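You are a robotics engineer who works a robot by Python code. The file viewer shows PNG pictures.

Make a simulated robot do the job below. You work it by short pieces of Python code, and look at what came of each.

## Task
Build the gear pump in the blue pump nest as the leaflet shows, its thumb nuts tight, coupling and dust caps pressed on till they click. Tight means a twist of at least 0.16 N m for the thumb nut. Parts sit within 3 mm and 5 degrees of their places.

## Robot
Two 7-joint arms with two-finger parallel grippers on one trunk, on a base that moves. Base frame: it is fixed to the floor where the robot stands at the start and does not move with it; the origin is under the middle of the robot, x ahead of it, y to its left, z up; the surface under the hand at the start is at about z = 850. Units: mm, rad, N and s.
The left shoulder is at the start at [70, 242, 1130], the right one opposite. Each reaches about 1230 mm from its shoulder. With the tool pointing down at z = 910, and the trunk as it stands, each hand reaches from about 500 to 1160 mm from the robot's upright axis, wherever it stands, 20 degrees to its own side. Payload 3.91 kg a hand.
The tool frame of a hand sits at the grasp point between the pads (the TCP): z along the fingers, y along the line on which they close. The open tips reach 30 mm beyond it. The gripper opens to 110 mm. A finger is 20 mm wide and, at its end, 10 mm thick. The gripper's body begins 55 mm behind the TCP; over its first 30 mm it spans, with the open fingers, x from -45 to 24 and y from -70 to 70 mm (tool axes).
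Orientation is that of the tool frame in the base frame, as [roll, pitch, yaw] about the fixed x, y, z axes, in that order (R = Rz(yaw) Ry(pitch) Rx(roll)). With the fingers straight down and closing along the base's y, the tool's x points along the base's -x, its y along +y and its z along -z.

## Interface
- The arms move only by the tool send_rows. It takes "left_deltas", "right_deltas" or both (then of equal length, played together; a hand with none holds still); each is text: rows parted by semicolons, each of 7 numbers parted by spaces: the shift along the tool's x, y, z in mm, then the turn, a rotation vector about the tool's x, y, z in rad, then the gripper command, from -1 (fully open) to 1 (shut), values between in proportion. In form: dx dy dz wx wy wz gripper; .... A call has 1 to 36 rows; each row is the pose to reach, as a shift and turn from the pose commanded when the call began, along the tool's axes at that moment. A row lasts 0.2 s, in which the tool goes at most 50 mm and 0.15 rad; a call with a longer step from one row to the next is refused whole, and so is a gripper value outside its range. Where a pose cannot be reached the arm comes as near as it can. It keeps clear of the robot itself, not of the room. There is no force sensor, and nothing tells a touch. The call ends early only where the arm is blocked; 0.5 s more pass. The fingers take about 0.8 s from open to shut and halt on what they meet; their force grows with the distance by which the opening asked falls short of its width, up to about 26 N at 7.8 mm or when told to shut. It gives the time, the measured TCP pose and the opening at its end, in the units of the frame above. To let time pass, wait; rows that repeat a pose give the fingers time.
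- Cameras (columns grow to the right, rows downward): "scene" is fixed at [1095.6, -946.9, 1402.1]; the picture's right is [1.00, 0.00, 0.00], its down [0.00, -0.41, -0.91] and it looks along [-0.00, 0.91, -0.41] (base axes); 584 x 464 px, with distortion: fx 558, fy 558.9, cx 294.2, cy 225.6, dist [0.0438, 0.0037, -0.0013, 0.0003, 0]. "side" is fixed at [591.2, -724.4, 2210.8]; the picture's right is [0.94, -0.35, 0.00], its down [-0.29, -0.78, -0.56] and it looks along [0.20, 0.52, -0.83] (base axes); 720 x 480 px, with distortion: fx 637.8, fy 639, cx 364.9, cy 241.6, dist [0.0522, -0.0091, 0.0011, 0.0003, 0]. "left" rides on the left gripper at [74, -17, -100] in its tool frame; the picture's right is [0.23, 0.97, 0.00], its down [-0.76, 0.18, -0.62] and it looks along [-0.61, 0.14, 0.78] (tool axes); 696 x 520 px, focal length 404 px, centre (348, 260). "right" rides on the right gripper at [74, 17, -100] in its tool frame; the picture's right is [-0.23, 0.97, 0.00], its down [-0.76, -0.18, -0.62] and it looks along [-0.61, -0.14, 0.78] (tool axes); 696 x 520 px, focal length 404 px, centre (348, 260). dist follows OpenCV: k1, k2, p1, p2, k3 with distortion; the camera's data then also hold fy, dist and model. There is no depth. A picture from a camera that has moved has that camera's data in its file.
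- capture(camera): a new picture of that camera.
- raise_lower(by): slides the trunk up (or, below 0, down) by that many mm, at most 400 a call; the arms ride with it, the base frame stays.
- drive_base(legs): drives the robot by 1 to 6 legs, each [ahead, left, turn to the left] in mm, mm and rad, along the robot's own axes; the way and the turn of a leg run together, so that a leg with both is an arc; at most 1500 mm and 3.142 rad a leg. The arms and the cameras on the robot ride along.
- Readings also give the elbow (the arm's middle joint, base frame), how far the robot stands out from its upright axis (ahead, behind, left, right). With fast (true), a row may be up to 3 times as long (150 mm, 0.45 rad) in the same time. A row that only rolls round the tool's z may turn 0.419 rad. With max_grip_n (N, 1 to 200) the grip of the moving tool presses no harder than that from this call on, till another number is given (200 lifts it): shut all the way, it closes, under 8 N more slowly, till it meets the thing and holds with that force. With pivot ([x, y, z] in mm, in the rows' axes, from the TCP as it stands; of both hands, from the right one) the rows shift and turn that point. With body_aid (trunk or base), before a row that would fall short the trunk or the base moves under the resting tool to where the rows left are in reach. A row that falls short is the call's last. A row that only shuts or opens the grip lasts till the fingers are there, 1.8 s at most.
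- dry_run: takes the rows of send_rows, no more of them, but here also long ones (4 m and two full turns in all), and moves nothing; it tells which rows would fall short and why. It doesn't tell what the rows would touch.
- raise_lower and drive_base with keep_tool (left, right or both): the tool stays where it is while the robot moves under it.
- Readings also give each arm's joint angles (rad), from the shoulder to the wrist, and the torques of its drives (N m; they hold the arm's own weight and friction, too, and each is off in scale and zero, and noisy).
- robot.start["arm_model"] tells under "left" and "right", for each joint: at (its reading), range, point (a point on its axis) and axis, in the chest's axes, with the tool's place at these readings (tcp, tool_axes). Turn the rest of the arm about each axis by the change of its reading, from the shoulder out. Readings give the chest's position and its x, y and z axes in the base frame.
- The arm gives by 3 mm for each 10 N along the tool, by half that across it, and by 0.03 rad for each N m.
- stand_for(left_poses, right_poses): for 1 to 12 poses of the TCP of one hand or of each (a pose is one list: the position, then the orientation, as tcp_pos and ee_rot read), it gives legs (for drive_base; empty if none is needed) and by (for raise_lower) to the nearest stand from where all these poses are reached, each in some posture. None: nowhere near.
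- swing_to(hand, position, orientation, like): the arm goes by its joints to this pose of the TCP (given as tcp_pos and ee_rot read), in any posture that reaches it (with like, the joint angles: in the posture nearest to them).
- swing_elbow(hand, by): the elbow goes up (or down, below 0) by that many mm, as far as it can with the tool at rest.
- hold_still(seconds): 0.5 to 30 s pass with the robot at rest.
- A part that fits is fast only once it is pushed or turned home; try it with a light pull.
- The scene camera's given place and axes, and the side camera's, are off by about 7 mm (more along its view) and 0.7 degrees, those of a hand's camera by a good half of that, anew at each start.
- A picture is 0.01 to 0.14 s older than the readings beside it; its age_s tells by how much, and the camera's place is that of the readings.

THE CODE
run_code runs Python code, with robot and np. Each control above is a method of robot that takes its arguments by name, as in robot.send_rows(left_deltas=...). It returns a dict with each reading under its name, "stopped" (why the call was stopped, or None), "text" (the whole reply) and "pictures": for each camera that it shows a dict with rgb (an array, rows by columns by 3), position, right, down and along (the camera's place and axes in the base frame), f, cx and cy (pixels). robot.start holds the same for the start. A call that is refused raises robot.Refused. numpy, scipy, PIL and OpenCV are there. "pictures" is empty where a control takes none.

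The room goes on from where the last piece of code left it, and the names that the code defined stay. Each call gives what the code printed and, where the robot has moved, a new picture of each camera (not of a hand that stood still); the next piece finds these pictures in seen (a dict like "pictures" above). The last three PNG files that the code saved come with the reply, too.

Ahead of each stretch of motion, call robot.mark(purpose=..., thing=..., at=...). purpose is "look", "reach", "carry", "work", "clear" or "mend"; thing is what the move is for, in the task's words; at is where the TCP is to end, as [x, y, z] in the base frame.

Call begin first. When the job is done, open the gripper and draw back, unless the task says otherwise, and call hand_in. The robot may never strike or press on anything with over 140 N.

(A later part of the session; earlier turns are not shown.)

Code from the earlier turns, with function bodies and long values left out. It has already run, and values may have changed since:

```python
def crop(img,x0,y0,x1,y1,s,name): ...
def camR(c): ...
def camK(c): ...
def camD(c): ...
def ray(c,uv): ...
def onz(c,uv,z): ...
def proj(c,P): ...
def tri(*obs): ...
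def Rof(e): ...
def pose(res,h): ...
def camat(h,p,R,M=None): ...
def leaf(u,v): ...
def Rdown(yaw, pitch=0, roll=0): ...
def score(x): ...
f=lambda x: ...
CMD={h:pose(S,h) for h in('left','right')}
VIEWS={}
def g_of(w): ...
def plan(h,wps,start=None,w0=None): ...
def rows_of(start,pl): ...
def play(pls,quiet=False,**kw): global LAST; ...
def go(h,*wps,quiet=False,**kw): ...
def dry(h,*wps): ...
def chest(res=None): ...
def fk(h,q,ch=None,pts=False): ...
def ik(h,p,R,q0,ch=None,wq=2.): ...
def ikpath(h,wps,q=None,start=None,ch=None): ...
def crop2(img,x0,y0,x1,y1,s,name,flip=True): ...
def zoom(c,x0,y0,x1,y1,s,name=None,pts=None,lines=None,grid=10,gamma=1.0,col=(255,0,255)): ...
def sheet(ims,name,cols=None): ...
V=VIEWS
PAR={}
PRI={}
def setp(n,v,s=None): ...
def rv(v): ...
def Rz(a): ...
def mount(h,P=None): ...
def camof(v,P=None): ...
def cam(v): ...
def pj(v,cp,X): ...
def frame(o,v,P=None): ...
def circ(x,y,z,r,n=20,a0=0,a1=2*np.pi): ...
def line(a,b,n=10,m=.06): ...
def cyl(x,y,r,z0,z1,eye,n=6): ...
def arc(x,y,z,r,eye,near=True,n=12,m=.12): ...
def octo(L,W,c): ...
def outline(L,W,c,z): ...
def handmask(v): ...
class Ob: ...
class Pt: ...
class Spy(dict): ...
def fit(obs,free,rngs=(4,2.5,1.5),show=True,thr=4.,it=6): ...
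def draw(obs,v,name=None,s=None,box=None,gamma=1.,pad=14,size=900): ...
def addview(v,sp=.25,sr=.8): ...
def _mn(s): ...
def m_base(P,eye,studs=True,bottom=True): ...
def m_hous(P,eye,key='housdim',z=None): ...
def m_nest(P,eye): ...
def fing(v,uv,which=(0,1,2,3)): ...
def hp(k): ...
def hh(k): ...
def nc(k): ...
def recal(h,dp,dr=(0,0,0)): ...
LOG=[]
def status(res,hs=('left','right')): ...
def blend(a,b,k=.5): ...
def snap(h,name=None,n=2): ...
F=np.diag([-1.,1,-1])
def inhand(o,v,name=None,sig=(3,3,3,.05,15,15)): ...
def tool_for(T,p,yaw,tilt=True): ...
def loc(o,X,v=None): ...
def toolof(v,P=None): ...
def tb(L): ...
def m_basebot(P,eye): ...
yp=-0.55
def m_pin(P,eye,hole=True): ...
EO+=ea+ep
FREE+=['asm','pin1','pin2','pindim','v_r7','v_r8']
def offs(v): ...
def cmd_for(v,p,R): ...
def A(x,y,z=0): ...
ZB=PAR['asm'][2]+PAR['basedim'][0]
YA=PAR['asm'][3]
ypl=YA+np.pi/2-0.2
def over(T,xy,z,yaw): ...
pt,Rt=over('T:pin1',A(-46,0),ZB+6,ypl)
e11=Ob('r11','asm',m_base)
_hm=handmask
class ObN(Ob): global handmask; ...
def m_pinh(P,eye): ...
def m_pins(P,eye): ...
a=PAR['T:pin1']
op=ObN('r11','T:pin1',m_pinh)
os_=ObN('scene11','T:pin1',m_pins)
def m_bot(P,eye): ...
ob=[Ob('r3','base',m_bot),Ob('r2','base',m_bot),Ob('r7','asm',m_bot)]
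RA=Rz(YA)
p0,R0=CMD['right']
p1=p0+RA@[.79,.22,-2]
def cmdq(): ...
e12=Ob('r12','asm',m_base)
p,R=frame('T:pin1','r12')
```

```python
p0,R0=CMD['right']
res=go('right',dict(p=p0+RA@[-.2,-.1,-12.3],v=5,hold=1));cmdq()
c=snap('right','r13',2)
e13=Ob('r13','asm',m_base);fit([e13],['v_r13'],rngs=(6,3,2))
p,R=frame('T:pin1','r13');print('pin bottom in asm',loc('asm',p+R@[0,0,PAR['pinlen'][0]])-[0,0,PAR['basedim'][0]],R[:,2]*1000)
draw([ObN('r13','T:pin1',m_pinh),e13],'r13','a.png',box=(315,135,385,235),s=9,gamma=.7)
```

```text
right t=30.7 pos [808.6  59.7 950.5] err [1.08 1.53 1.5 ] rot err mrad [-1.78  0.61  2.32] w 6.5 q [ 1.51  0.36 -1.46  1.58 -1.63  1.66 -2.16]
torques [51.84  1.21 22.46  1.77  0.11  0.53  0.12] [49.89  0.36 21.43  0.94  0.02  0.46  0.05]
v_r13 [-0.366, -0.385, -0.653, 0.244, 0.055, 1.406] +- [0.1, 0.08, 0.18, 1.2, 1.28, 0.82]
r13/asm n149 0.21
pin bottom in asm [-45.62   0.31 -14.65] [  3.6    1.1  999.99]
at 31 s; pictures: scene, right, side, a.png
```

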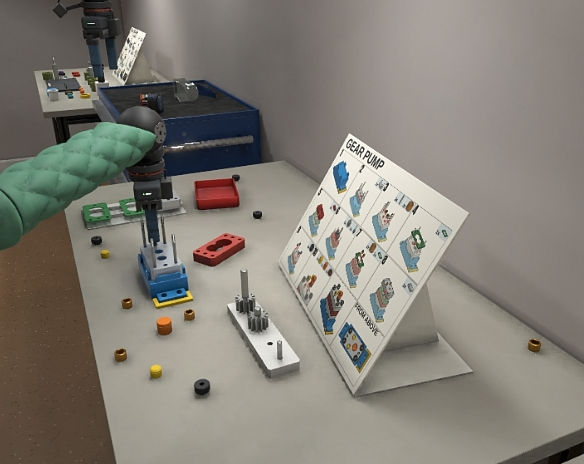

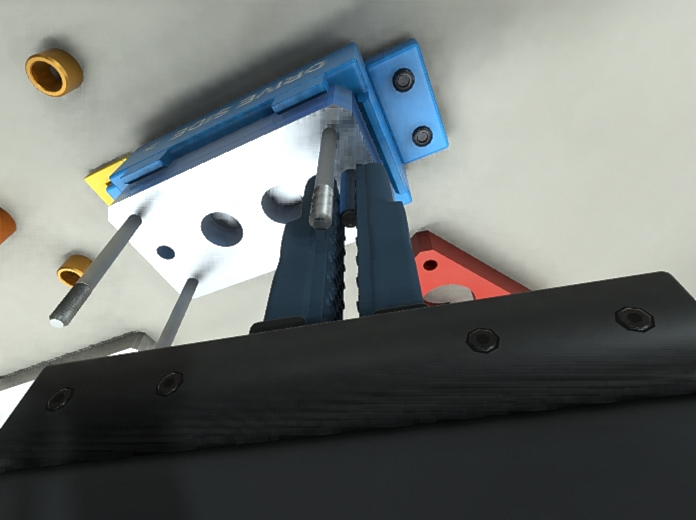

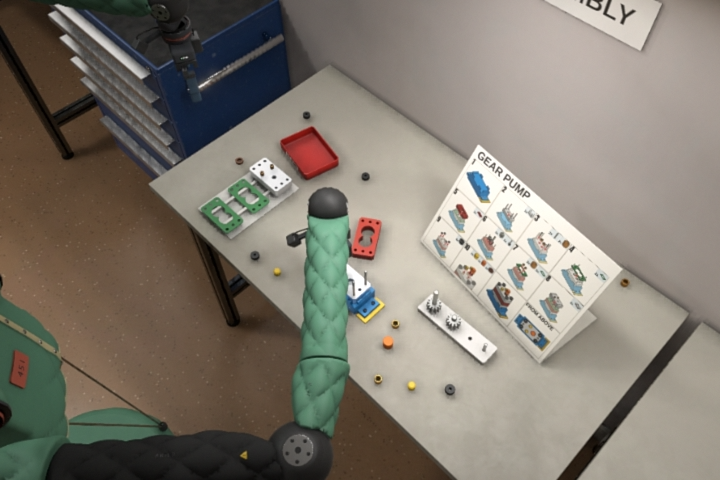

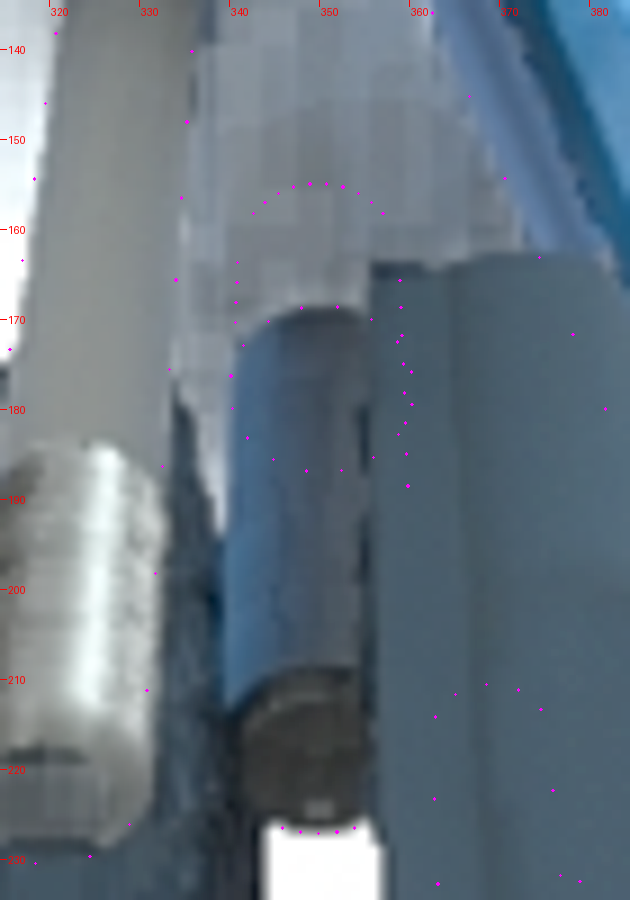

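```python
EO+=[e11,e12,e13];FREE+=['v_r11','v_r12','v_r13']
p0,R0=CMD['right']
robot.mark(purpose='clear',thing='dowel pin',at=[float(p0[0]),float(p0[1]),1015.])
res=go('right',dict(p=p0+[0,0,1],w=20,n=1,hold=1),dict(p=p0+[0,0,66],v=30),quiet=True)
print(offs('r9')[0])
t=cmd_for('r9',[*PAR['pin2'][:2],909],Rdown(yp))
robot.mark(purpose='reach',thing='dowel pin',at=list(map(float,t['p'])))
res=go('right',dict(p=[900,-50,1025],R=Rdown(-.05)),dict(p=t['p']+[-25,25,85],R=t['R']),dict(p=t['p']+[0,0,35],w=20,v=28),dict(p=t['p'],v=16,hold=1))
c=snap('right','r14',2);snap('scene','scene14',3)
e14=[Ob('r14','pin2',m_pin)]
fit(e14,['v_r14'],rngs=(6,3,2))
inhand('pin2','r14');print(PAR['T:pin2'])
sheet([draw(e14,'r14',box=(290,130,410,270),size=900),zoom(V['scene14'],125,205,205,300,9)],'a.png')
```

```text
[ 0.3   0.98 -0.92]
right t=35.9 pos [1063.4 -248.6  909.3] err [ 0.3   1.06 -0.62] rot err mrad [ 0.92 -0.31  3.47] w 19.8 q [ 1.51  0.4  -1.46  0.82 -1.68  1.59 -2.18]
v_r14 [1.416, 0.638, 0.51, 0.182, -0.076, -0.003] +- [0.2, 0.21, 0.51, 1.47, 1.47, 1.5]
r14/pin2 n29 0.26
[ -1.1   -0.77 -60.12   0.55   0.87   2.08]
at 36 s; pictures: scene, right, side, a.png
```

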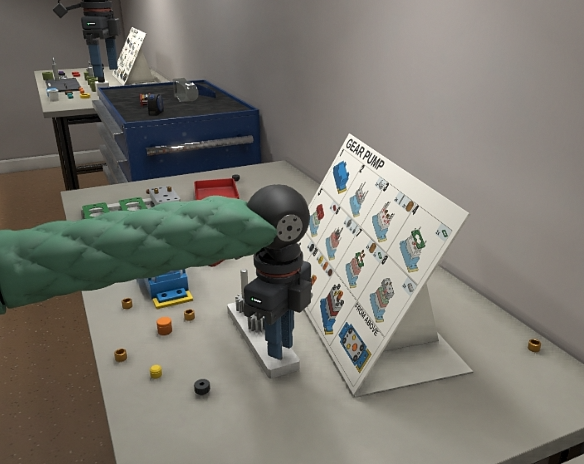

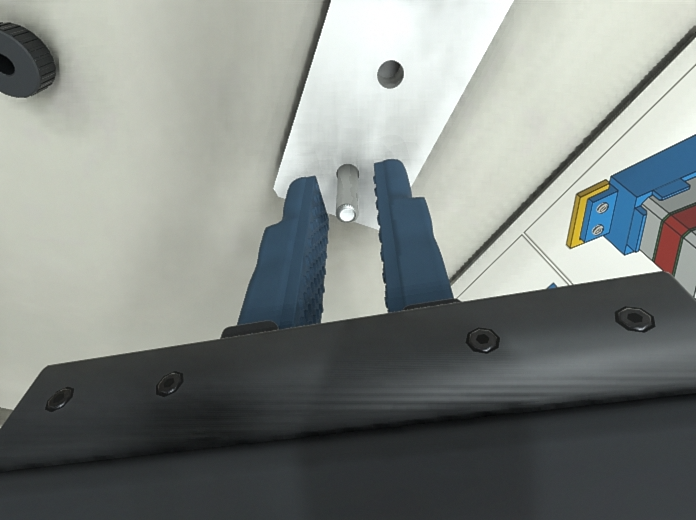

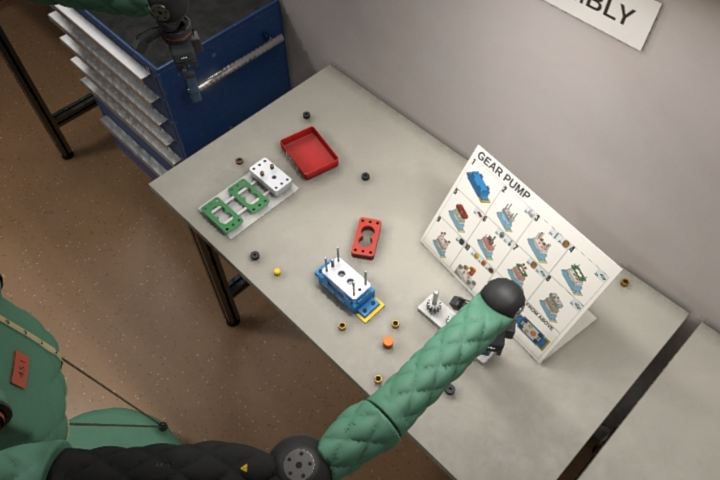

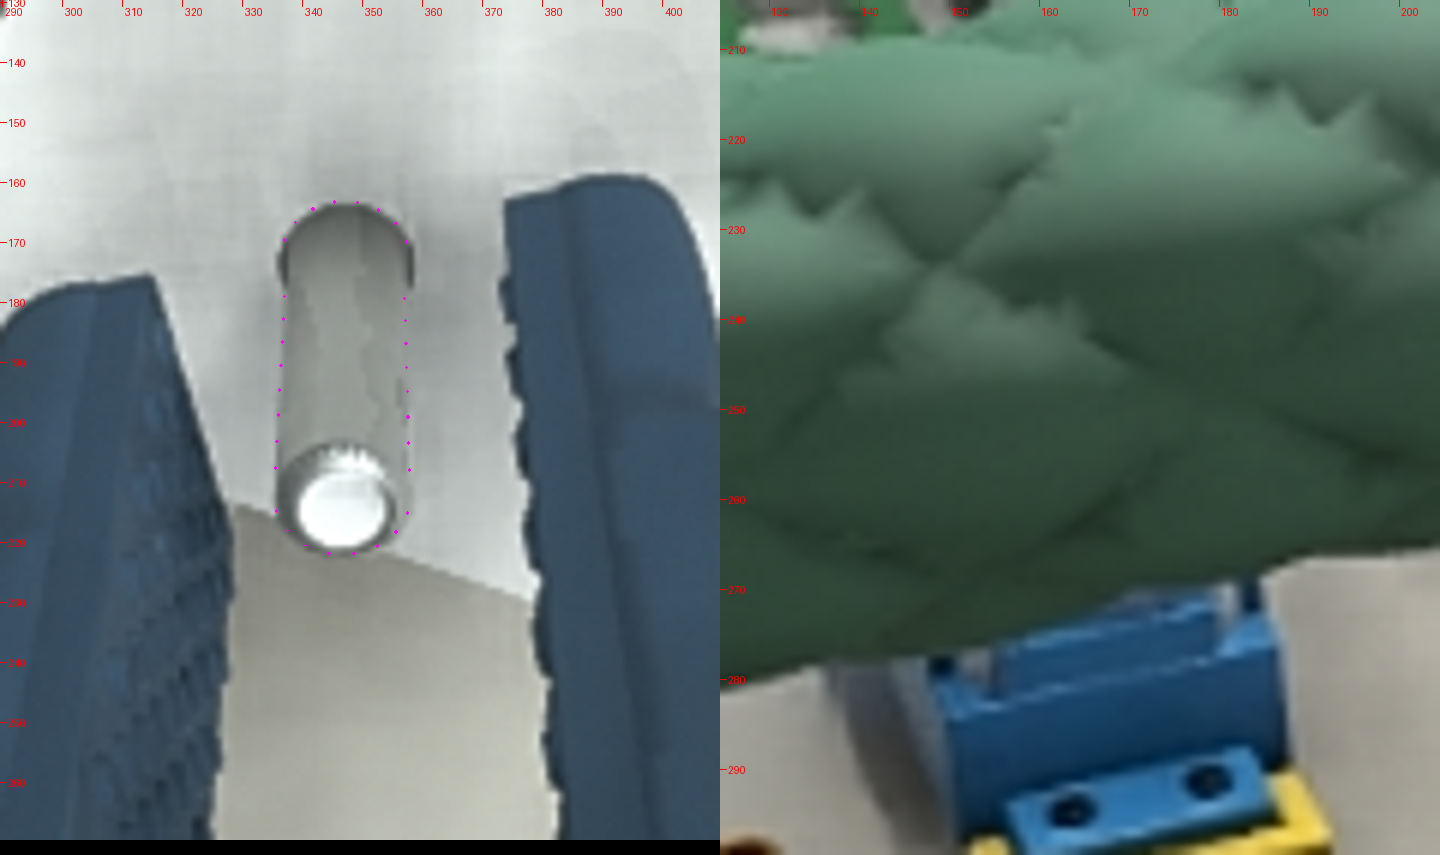

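```python
e14.append(Ob('r14','pin1',lambda P,eye:[circ(0,0,P['pindim'][2],P['pindim'][3],20)]))
fit(e14,['v_r14'],rngs=(4,2))
inhand('pin2','r14');a=PAR['T:pin2'].copy();print(a)
p0,R0=CMD['right']
res=go('right',dict(p=p0+R0@F@[0,a[1],0],w=17,n=1),dict(w=0,hold=2))
c=snap('right','r15',2)
setp('T:pin2',[a[0],0,a[2],0,0,0],[.3,.2,.4,1e-6,3,10])
pt,Rt=over('T:pin2',A(46,0),ZB+5,ypl);pt=pt-[0,.3,0];print(pt)
robot.mark(purpose='carry',thing='dowel pin',at=[float(pt[0]),float(pt[1]),float(pt[2]-20)])
p0,R0=CMD['right']
res=go('right',dict(p=p0+[0,0,22],v=12),dict(p=p0+[-5,3,60],v=30),dict(p=[1005,-190,1030],R=Rdown(-.35)),dict(p=pt+[12,-14,68],R=Rt),dict(p=pt+[0,0,50],v=25),dict(p=pt,v=20,hold=1))
c=snap('right','r16',3);snap('scene','scene16',4);V['scene16']['tv']='r16'
e16=Ob('r16','asm',m_base)
fit([e16],['v_r16'],rngs=(6,3,2))
PRI['pinlen']=(PAR['pinlen'].copy(),np.array([.3]))
op=ObN('r16','T:pin2',m_pinh);os_=ObN('scene16','T:pin2',lambda P,eye:cyl(0,0,P['pindim'][0],4,19,eye,6)+[arc(0,0,P['pinlen'][0]+.5,P['pindim'][0],eye,True,5,.6)])
fit([op,os_],['T:pin2','pinlen'],rngs=(3,2))
p,R=frame('T:pin2','r16');print('pin bottom in asm',loc('asm',p+R@[0,0,PAR['pinlen'][0]])-[0,0,PAR['basedim'][0]],R[:,2]*1000)
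sheet([draw([op,e16],'r16',box=(315,125,385,235),s=9,gamma=.7),draw([os_],'scene16',box=(140,225,190,275),s=12)],'b.png')
```

```text
v_r14 [1.39, 0.638, 0.332, 0.011, -0.137, 0.222] +- [0.12, 0.11, 0.37, 1.46, 1.46, 1.35]
r14/pin2 n29 0.23 | r14/pin1 n20 0.60
[ -1.09  -0.75 -59.94   0.55   0.99   2.22]
right t=37.1 pos [1064.6 -249.2  909.3] err [ 1.89  1.1  -0.62] rot err mrad [-2.82  3.16  3.46] w 6.8 q [ 1.51  0.4  -1.46  0.82 -1.68  1.59 -2.18]
[846.96 -24.85 971.99]
right t=40.6 pos [846.8 -22.4 971.3] err [-0.16  2.45 -0.69] rot err mrad [-2.23  2.56 -0.68] w 6.8 q [ 1.53  0.46 -1.44  1.54 -1.62  1.68 -2.29]
v_r16 [0.686, -0.495, -0.661, -0.171, 0.734, -0.393] +- [0.08, 0.07, 0.12, 1.06, 1.02, 0.85]
r16/asm n177 0.17
T:pin2 [-0.895, 0.094, -59.715, 0.0, -0.101, 8.004] +- [0.17, 0.1, 0.32, 0.0, 2.91, 5.37]
pinlen [2.017] +- [0.26]
r16/T:pin2 n21 0.15 | scene16/T:pin2 n17 0.45
pin bottom in asm [45.83  0.82  6.24] [  9.79   3.2  999.95]
at 41 s; pictures: scene, right, side, b.png
```

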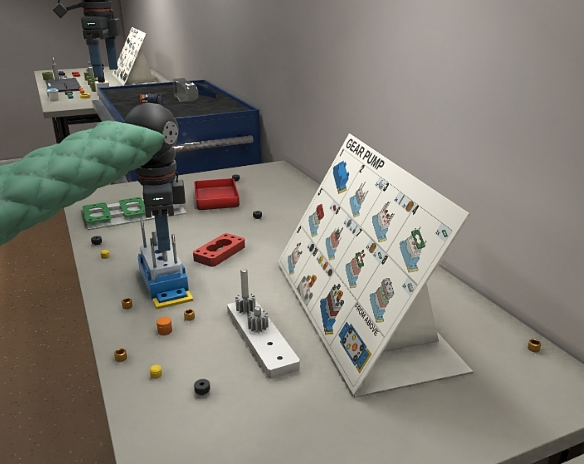

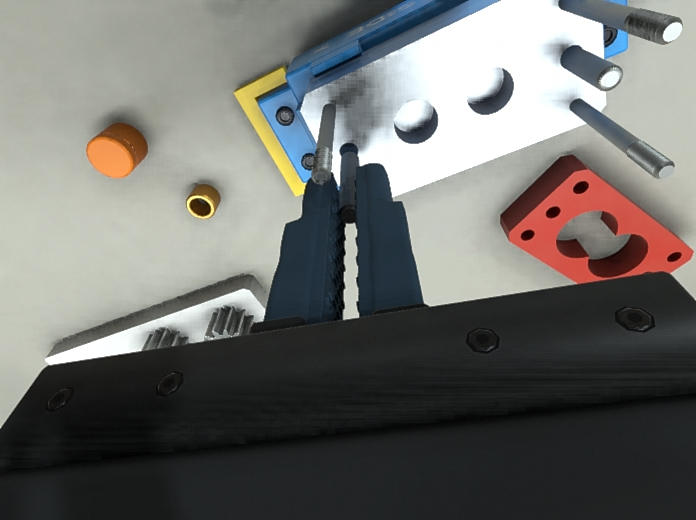

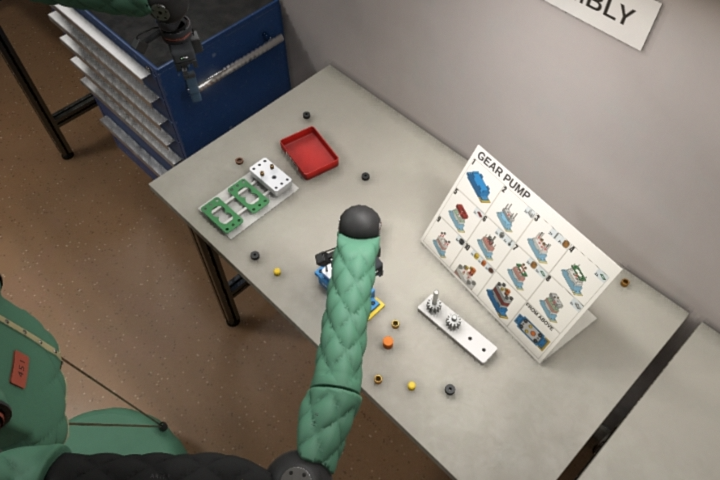

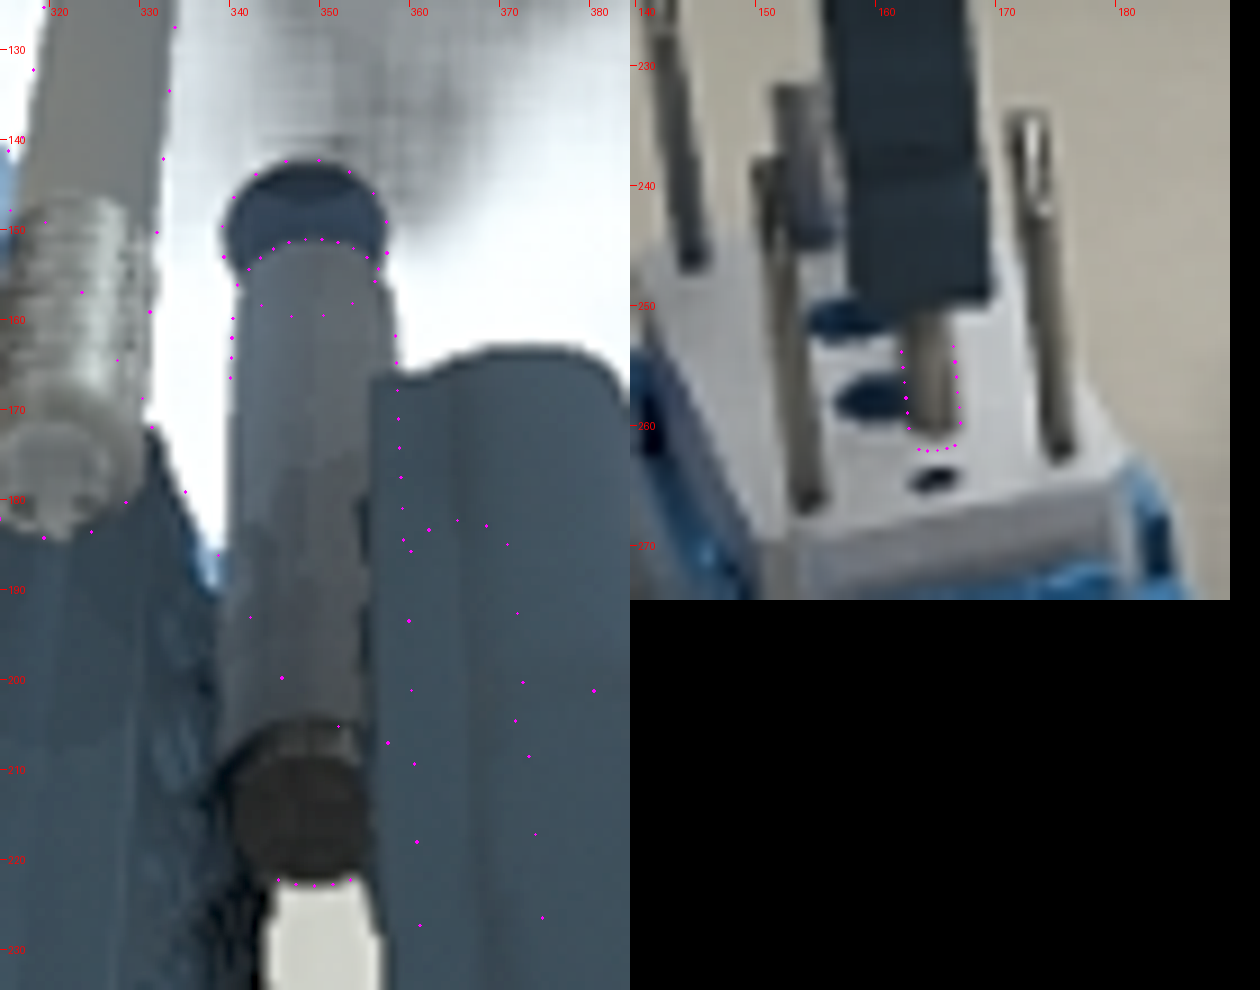

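```python
def chk(v,T,zb,model=None,ob='asm'):
    c=snap('right',v,2)
    e=Ob(v,ob,model or m_base);fit([e],['v_'+v],rngs=(6,3,2),show=False)
    p,R=frame(T,v);r=loc('asm',p+R@[0,0,zb])-[0,0,PAR['basedim'][0]];print(v,T,'in asm',r,R[:2,2]*1000,'off',offs(v)[0]);return e,r
p0,R0=CMD['right']
p1=p0+RA@[.3,-.55,-2]
res=go('right',dict(p=p1,n=1,hold=1),dict(p=p1+[0,0,-8.6],v=4,hold=1));cmdq()
e17,r=chk('r17','T:pin2',2.)
if r[2]<-3:
    res=go('right',dict(p=CMD['right'][0]+[0,0,-14.7-r[2]-1.2],v=5,hold=1));cmdq()
    e18,r=chk('r18','T:pin2',2.)
```

```text
right t=42.1 pos [847.1 -24.2 962.1] err [0.51 1.15 0.71] rot err mrad [-2.23  2.56 -0.68] w 6.8 q [ 1.52  0.46 -1.44  1.54 -1.62  1.67 -2.29]
torques [52.    1.2  22.51  1.54  0.17  0.48  0.03] [51.53  1.56 22.86  1.62  0.22  0.53  0.16]
r17 T:pin2 in asm [46.21  0.13 -3.9 ] [9.09 3.45] off [ 0.48  0.62 -0.53]
right t=43.2 pos [846.7 -25.3 949.9] err [0.11 0.05 0.51] rot err mrad [-2.    1.59 -0.68] w 6.8 q [ 1.51  0.46 -1.45  1.54 -1.64  1.66 -2.29]
torques [51.53  1.56 22.86  1.62  0.22  0.53  0.16] [48.13  0.42 19.83  1.21  0.08  0.4   0.07]
r18 T:pin2 in asm [ 46.   -0.2 -14.6] [8.72 2.2 ] off [0.06 0.6  0.77]
at 43 s; pictures: scene, right, side
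```

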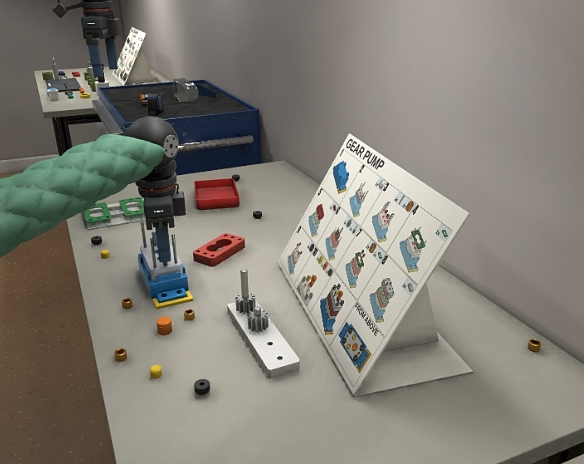

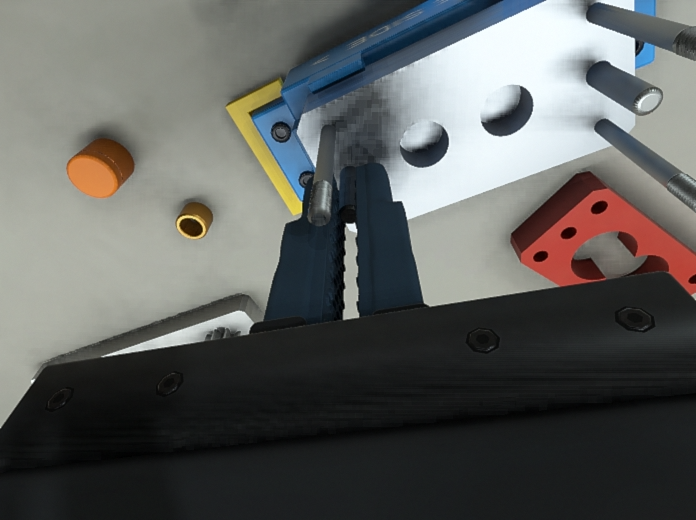

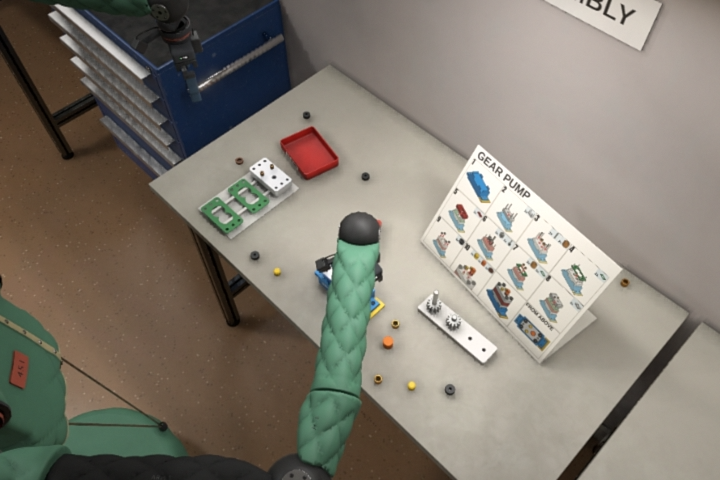

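```python
EO+=[e16,e17,e18];FREE+=['v_r16','v_r17','v_r18']
setp('bushdim',[8.7,5.8,13.5],[1,1,2])
def m_ring(P,eye,key='bushdim',inner=True,bottom=True,ch=.4):
    ro,ri,h=P[key][:3]
    return cyl(0,0,ro,2,h-1.5,eye,4)+[arc(0,0,h-ch,ro,eye,False,12)]+([arc(0,0,ch,ro,eye,True,10)] if bottom else [])+([circ(0,0,h,ri,18)] if inner else [])
def init_obj(name,z,*obs):
    X=np.mean([onz(cam(v),uv,z) for v,uv in obs],0);print(name,X);setp(name,[X[0],X[1],849.8,0],[8,8,1e-6,1e-6])
init_obj('bush1',863,('r0',(326.5,155.7)),('r11',(71,67)))
init_obj('bush2',863,('r0',(320.5,254.5)),('r16',(201,206)))
init_obj('bush3',863,('scene8',(120.5,351.5)),('side1',(378.3,378.5)))
init_obj('bush4',863,('scene8',(536,342)),('side1',(624.5,282)))
eb=[Ob(v,'bush1',m_ring) for v in('r0','r7','r11','r12','r13','scene8','side8')]+[Ob(v,'bush2',m_ring) for v in('r0','r1','r16','r17','r18','scene8','side8')]+[Ob(v,k,m_ring) for v in('scene1','side1') for k in('bush3','bush4')]
fit(eb,['bush1','bush2','bush3','bush4','bushdim'],rngs=(4,2,1.5))
sheet([draw([o],o.v,size=380) for o in eb],'a.png',5)
```

```text
bush1 [782.72 -75.72 863.  ]
bush2 [ 900.96 -113.99  863.  ]
bush3 [ 815.48 -228.2   863.  ]
bush4 [1466.4  -206.52  863.  ]
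bush1 [782.61, -75.621, 849.8, 0.0] +- [0.04, 0.06, 0.0, 0.0]
bush2 [901.498, -114.63, 849.8, 0.0] +- [0.07, 0.06, 0.0, 0.0]
bush3 [814.18, -226.767, 849.8, 0.0] +- [0.27, 0.39, 0.0, 0.0]
bush4 [1467.17, -205.201, 849.8, 0.0] +- [0.26, 0.32, 0.0, 0.0]
bushdim [8.848, 6.281, 12.885] +- [0.03, 0.04, 0.11]
r13/bush1 n48 0.15 | scene8/bush1 n48 0.25 | side8/bush1 n48 0.74 | r0/bush2 n48 0.49 | r1/bush2 n48 0.45 | r16/bush2 n48 0.22 | r17/bush2 n48 0.22 | r18/bush2 n48 0.35 | scene8/bush2 n48 0.34 | side8/bush2 n48 0.72 | scene1/bush3 n48 0.26 | scene1/bush4 n48 0.25 | side1/bush3 n27 0.71 | side1/bush4 n48 0.31
at 43 s; pictures: a.png
```

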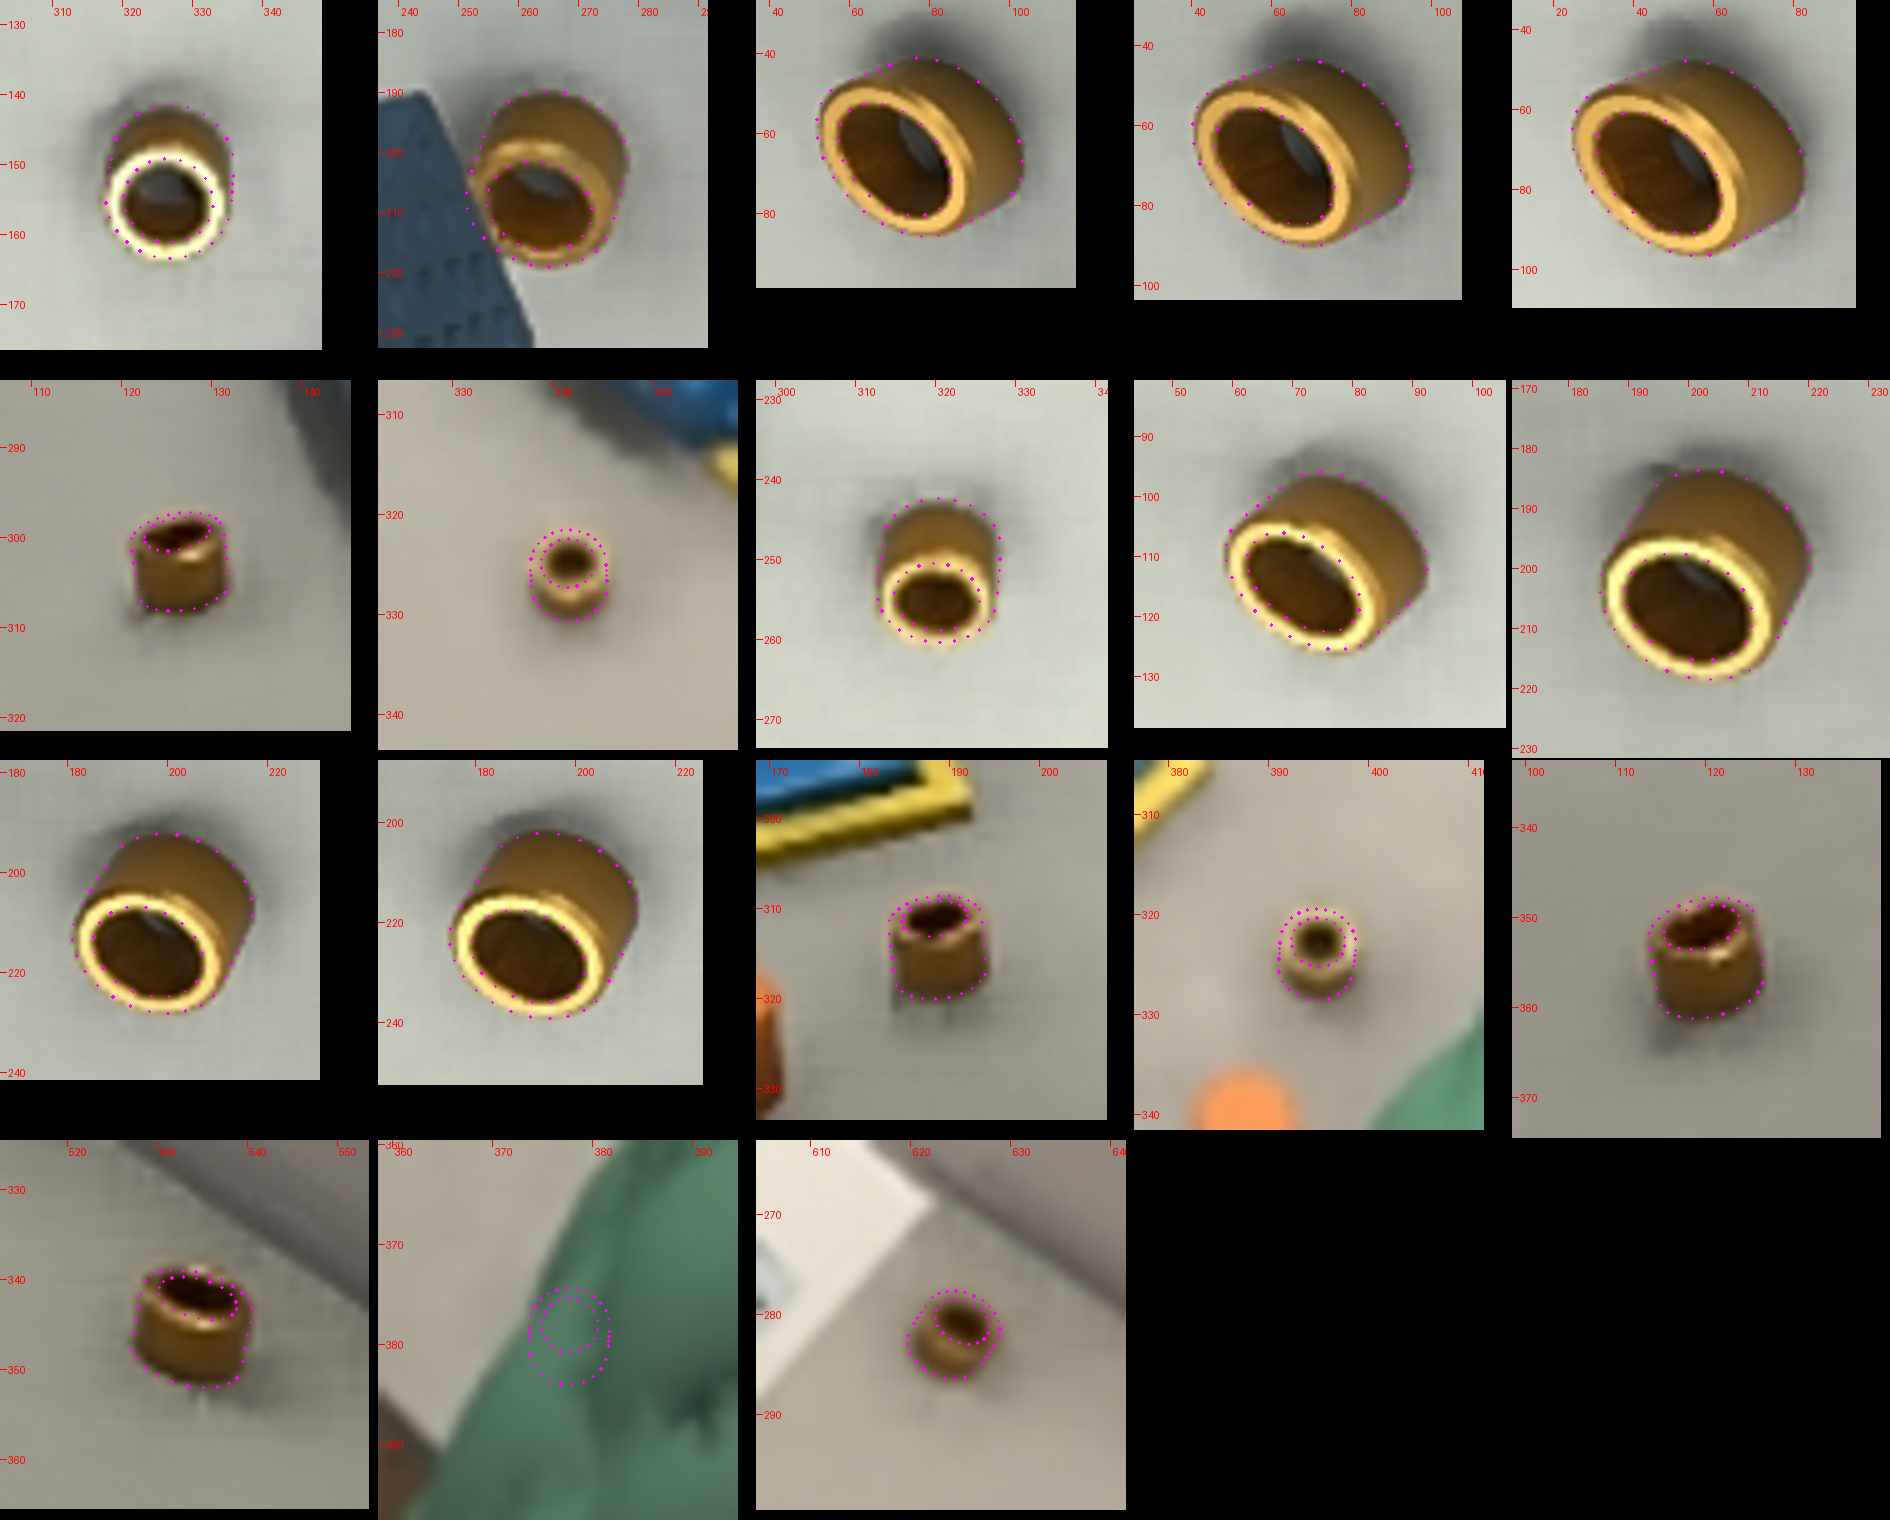

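```python
p0,R0=CMD['right']
robot.mark(purpose='clear',thing='dowel pin',at=[float(p0[0]),float(p0[1]),1010.])
res=go('right',dict(p=p0+[0,0,1],w=20,n=1,hold=1),dict(p=p0+[0,0,60],v=30),quiet=True)
yb=0.5;tg=np.array([*PAR['bush1'][:2],849.8+7+30.4])+[-.3,-.6,.3]
robot.mark(purpose='reach',thing='bush',at=list(map(float,tg)))
res=go('right',dict(p=tg+[12,10,122],R=Rdown(.42),w=28),dict(p=tg+[0,0,95],R=Rdown(yb),w=30,v=30),dict(p=tg+[0,0,20],v=30),dict(p=tg,v=14,hold=1))
c=snap('right','r19',2)
e19=[Ob('r19','bush1',m_ring),Ob('r19','asm',m_base),Ob('r19','bush2',m_ring)]
fit(e19,['v_r19'],rngs=(6,3,2))
inhand('bush1','r19');print(PAR['T:bush1'])
draw(e19,'r19','a.png',box=(200,60,696,330),size=1500)
```

```text
right t=47.2 pos [782.5 -75.9 886.1] err [ 0.19  0.32 -1.4 ] rot err mrad [ 2.28  1.24 -1.41] w 29.9 q [ 1.44  0.6  -1.48  1.75 -1.68  1.6  -2.5 ]
v_r19 [-0.176, 0.087, -0.255, 0.115, -0.077, 0.001] +- [0.26, 0.1, 0.45, 1.49, 1.49, 1.5]
r19/bush1 n45 0.33 | r19/asm n0 0.00 | r19/bush2 n0 0.00
[  0.5    0.08 -36.75  -0.5   -1.36   0.12]
at 47 s; pictures: scene, right, side, a.png
```

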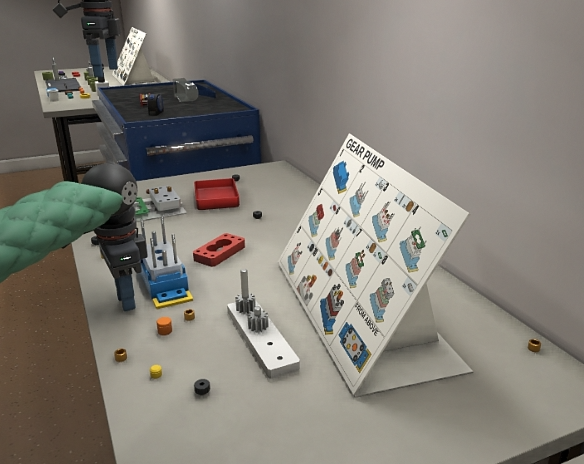

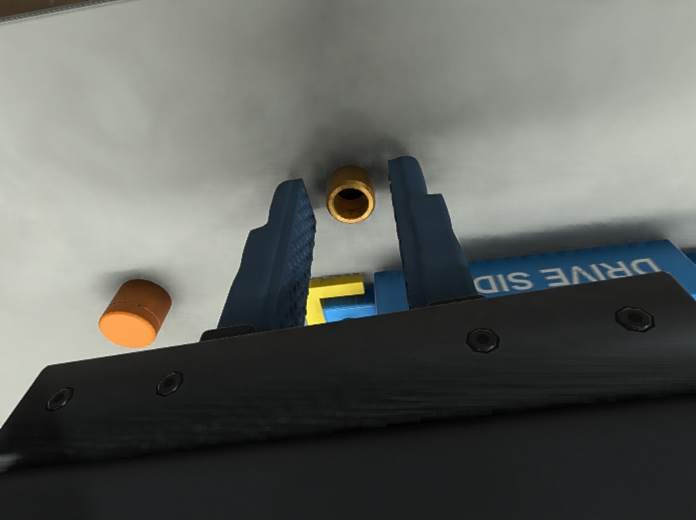

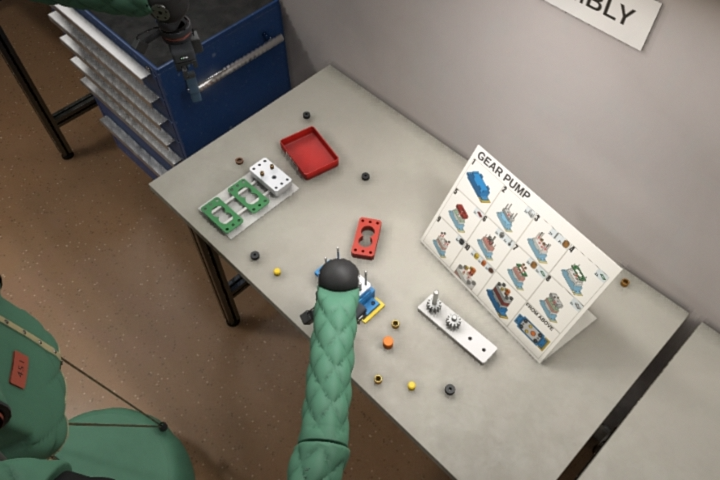

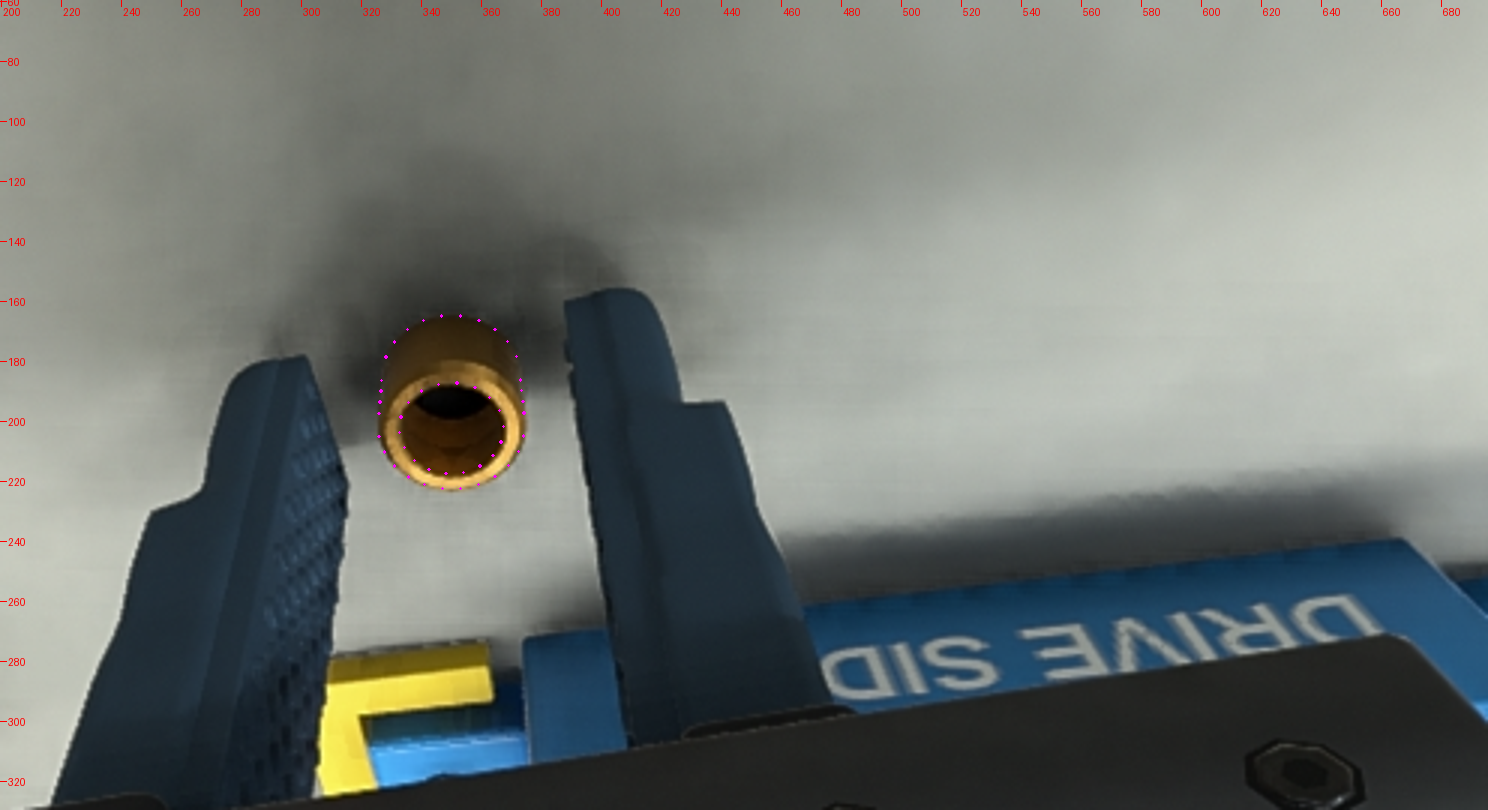

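```python
def m_nestbot(P,eye):
    a,b=P['nestdim'][0]/2,P['nestdim'][1]/2
    return [line((-a,-b,-.2),(a,-b,-.2),24),line((-a,-b,0),(-a,-b,28),8),line((a,-b,0),(a,-b,28),8)]
e19=[e19[0],Ob('r19','nest',m_nestbot)]
fit(e19+[o for o in eb if o.v[0]=='r'],['v_r19','bushdim','bush1','bush2'],rngs=(3,2,1.5))
inhand('bush1','r19');a=PAR['T:bush1'].copy();print(a)
res=go('right',dict(w=0,hold=1))
setp('T:bush1',[a[0],0,a[2],0,0,0],[.4,.3,.3,1e-6,3,10])
ybp=YA+.15
pt,Rt=over('T:bush1',A(-15.3,0),ZB+4,ybp);pt=pt-[.3,.6,-.6];print(pt)
robot.mark(purpose='carry',thing='bush',at=[float(pt[0]),float(pt[1]),float(pt[2]-9)])
p0,R0=CMD['right']
res=go('right',dict(p=p0+[-2,-2,85],v=32),dict(p=p0+[0,10,128],R=Rdown(.25)),dict(p=pt+[-3,-10,68],R=Rdown(ybp+.1)),dict(p=pt+[0,0,45],R=Rt,v=25),dict(p=pt,v=20,hold=1))
c=snap('right','r20',3);snap('scene','scene20',4);V['scene20']['tv']='r20'
e20=Ob('r20','asm',m_base)
fit([e20],['v_r20'],rngs=(6,3,2))
def m_bushh(P,eye,key='bushdim'):
    ro,ri,h=P[key][:3]
    return [arc(0,0,h-.4,ro,eye,False,10,.7),arc(0,0,.4,ro,eye,True,12,.5),circ(0,0,h,ri,12,-1.1,1.1),circ(0,0,h,ri,12,np.pi-1.1,np.pi+1.1)]
ob_=ObN('r20','T:bush1',m_bushh);os_=ObN('scene20','T:bush1',lambda P,eye:[arc(0,0,.4,P['bushdim'][0],eye,True,10,.4)])
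fit([ob_],['T:bush1'],rngs=(3,2))
p,R=frame('T:bush1','r20');print('bottom in asm',loc('asm',p)-[0,0,PAR['basedim'][0]],R[:,2]*1000)
sheet([draw([ob_,e20],'r20',box=(300,135,400,245),s=9,gamma=.7),draw([Ob('scene20','T:bush1',m_ring)],'scene20',box=(135,225,185,275),s=12)],'b.png')
```

```text
v_r19 [-0.044, 0.103, -0.559, 0.002, 0.002, -0.408] +- [0.18, 0.11, 0.28, 1.32, 1.47, 1.03]
bushdim [8.83, 6.347, 13.086] +- [0.03, 0.03, 0.11]
bush1 [782.592, -75.545, 849.8, 0.0] +- [0.04, 0.06, 0.0, 0.0]
bush2 [901.392, -114.55, 849.8, 0.0] +- [0.08, 0.07, 0.0, 0.0]
r19/bush1 n45 0.26 | r19/nest n24 0.11 | r0/bush1 n48 0.43 | r7/bush1 n28 0.11 | r11/bush1 n48 0.20 | r12/bush1 n48 0.21 | r13/bush1 n48 0.17 | r0/bush2 n48 0.54 | r1/bush2 n48 0.51 | r16/bush2 n48 0.20 | r17/bush2 n48 0.21 | r18/bush2 n48 0.29
[  0.4    0.2  -36.44  -0.5   -1.3   -0.  ]
right t=48.2 pos [781.8 -75.4 886.6] err [-0.51  0.82 -0.9 ] rot err mrad [ 1.32  3.   -1.41] w 16.6 q [ 1.44  0.6  -1.48  1.75 -1.68  1.6  -2.5 ]
[819.87  30.68 948.09]
right t=52.4 pos [819.2  32.1 946.9] err [-0.67  1.42 -1.19] rot err mrad [4.22 0.86 2.93] w 16.6 q [ 1.5   0.4  -1.45  1.57 -1.64  1.66 -0.98]
v_r20 [-0.33, -0.49, -0.566, 0.683, -0.494, 0.514] +- [0.05, 0.06, 0.14, 1.1, 1.1, 1.02]
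r20/asm n122 0.18
T:bush1 [-0.221, 0.106, -36.575, 0.0, 0.019, -4.613] +- [0.16, 0.09, 0.26, 0.0, 2.95, 7.41]
r20/T:bush1 n46 0.16
bottom in asm [-16.08  -0.98   3.31] [  -2.61    1.05 1000.  ]
at 52 s; pictures: scene, right, side, b.png
```

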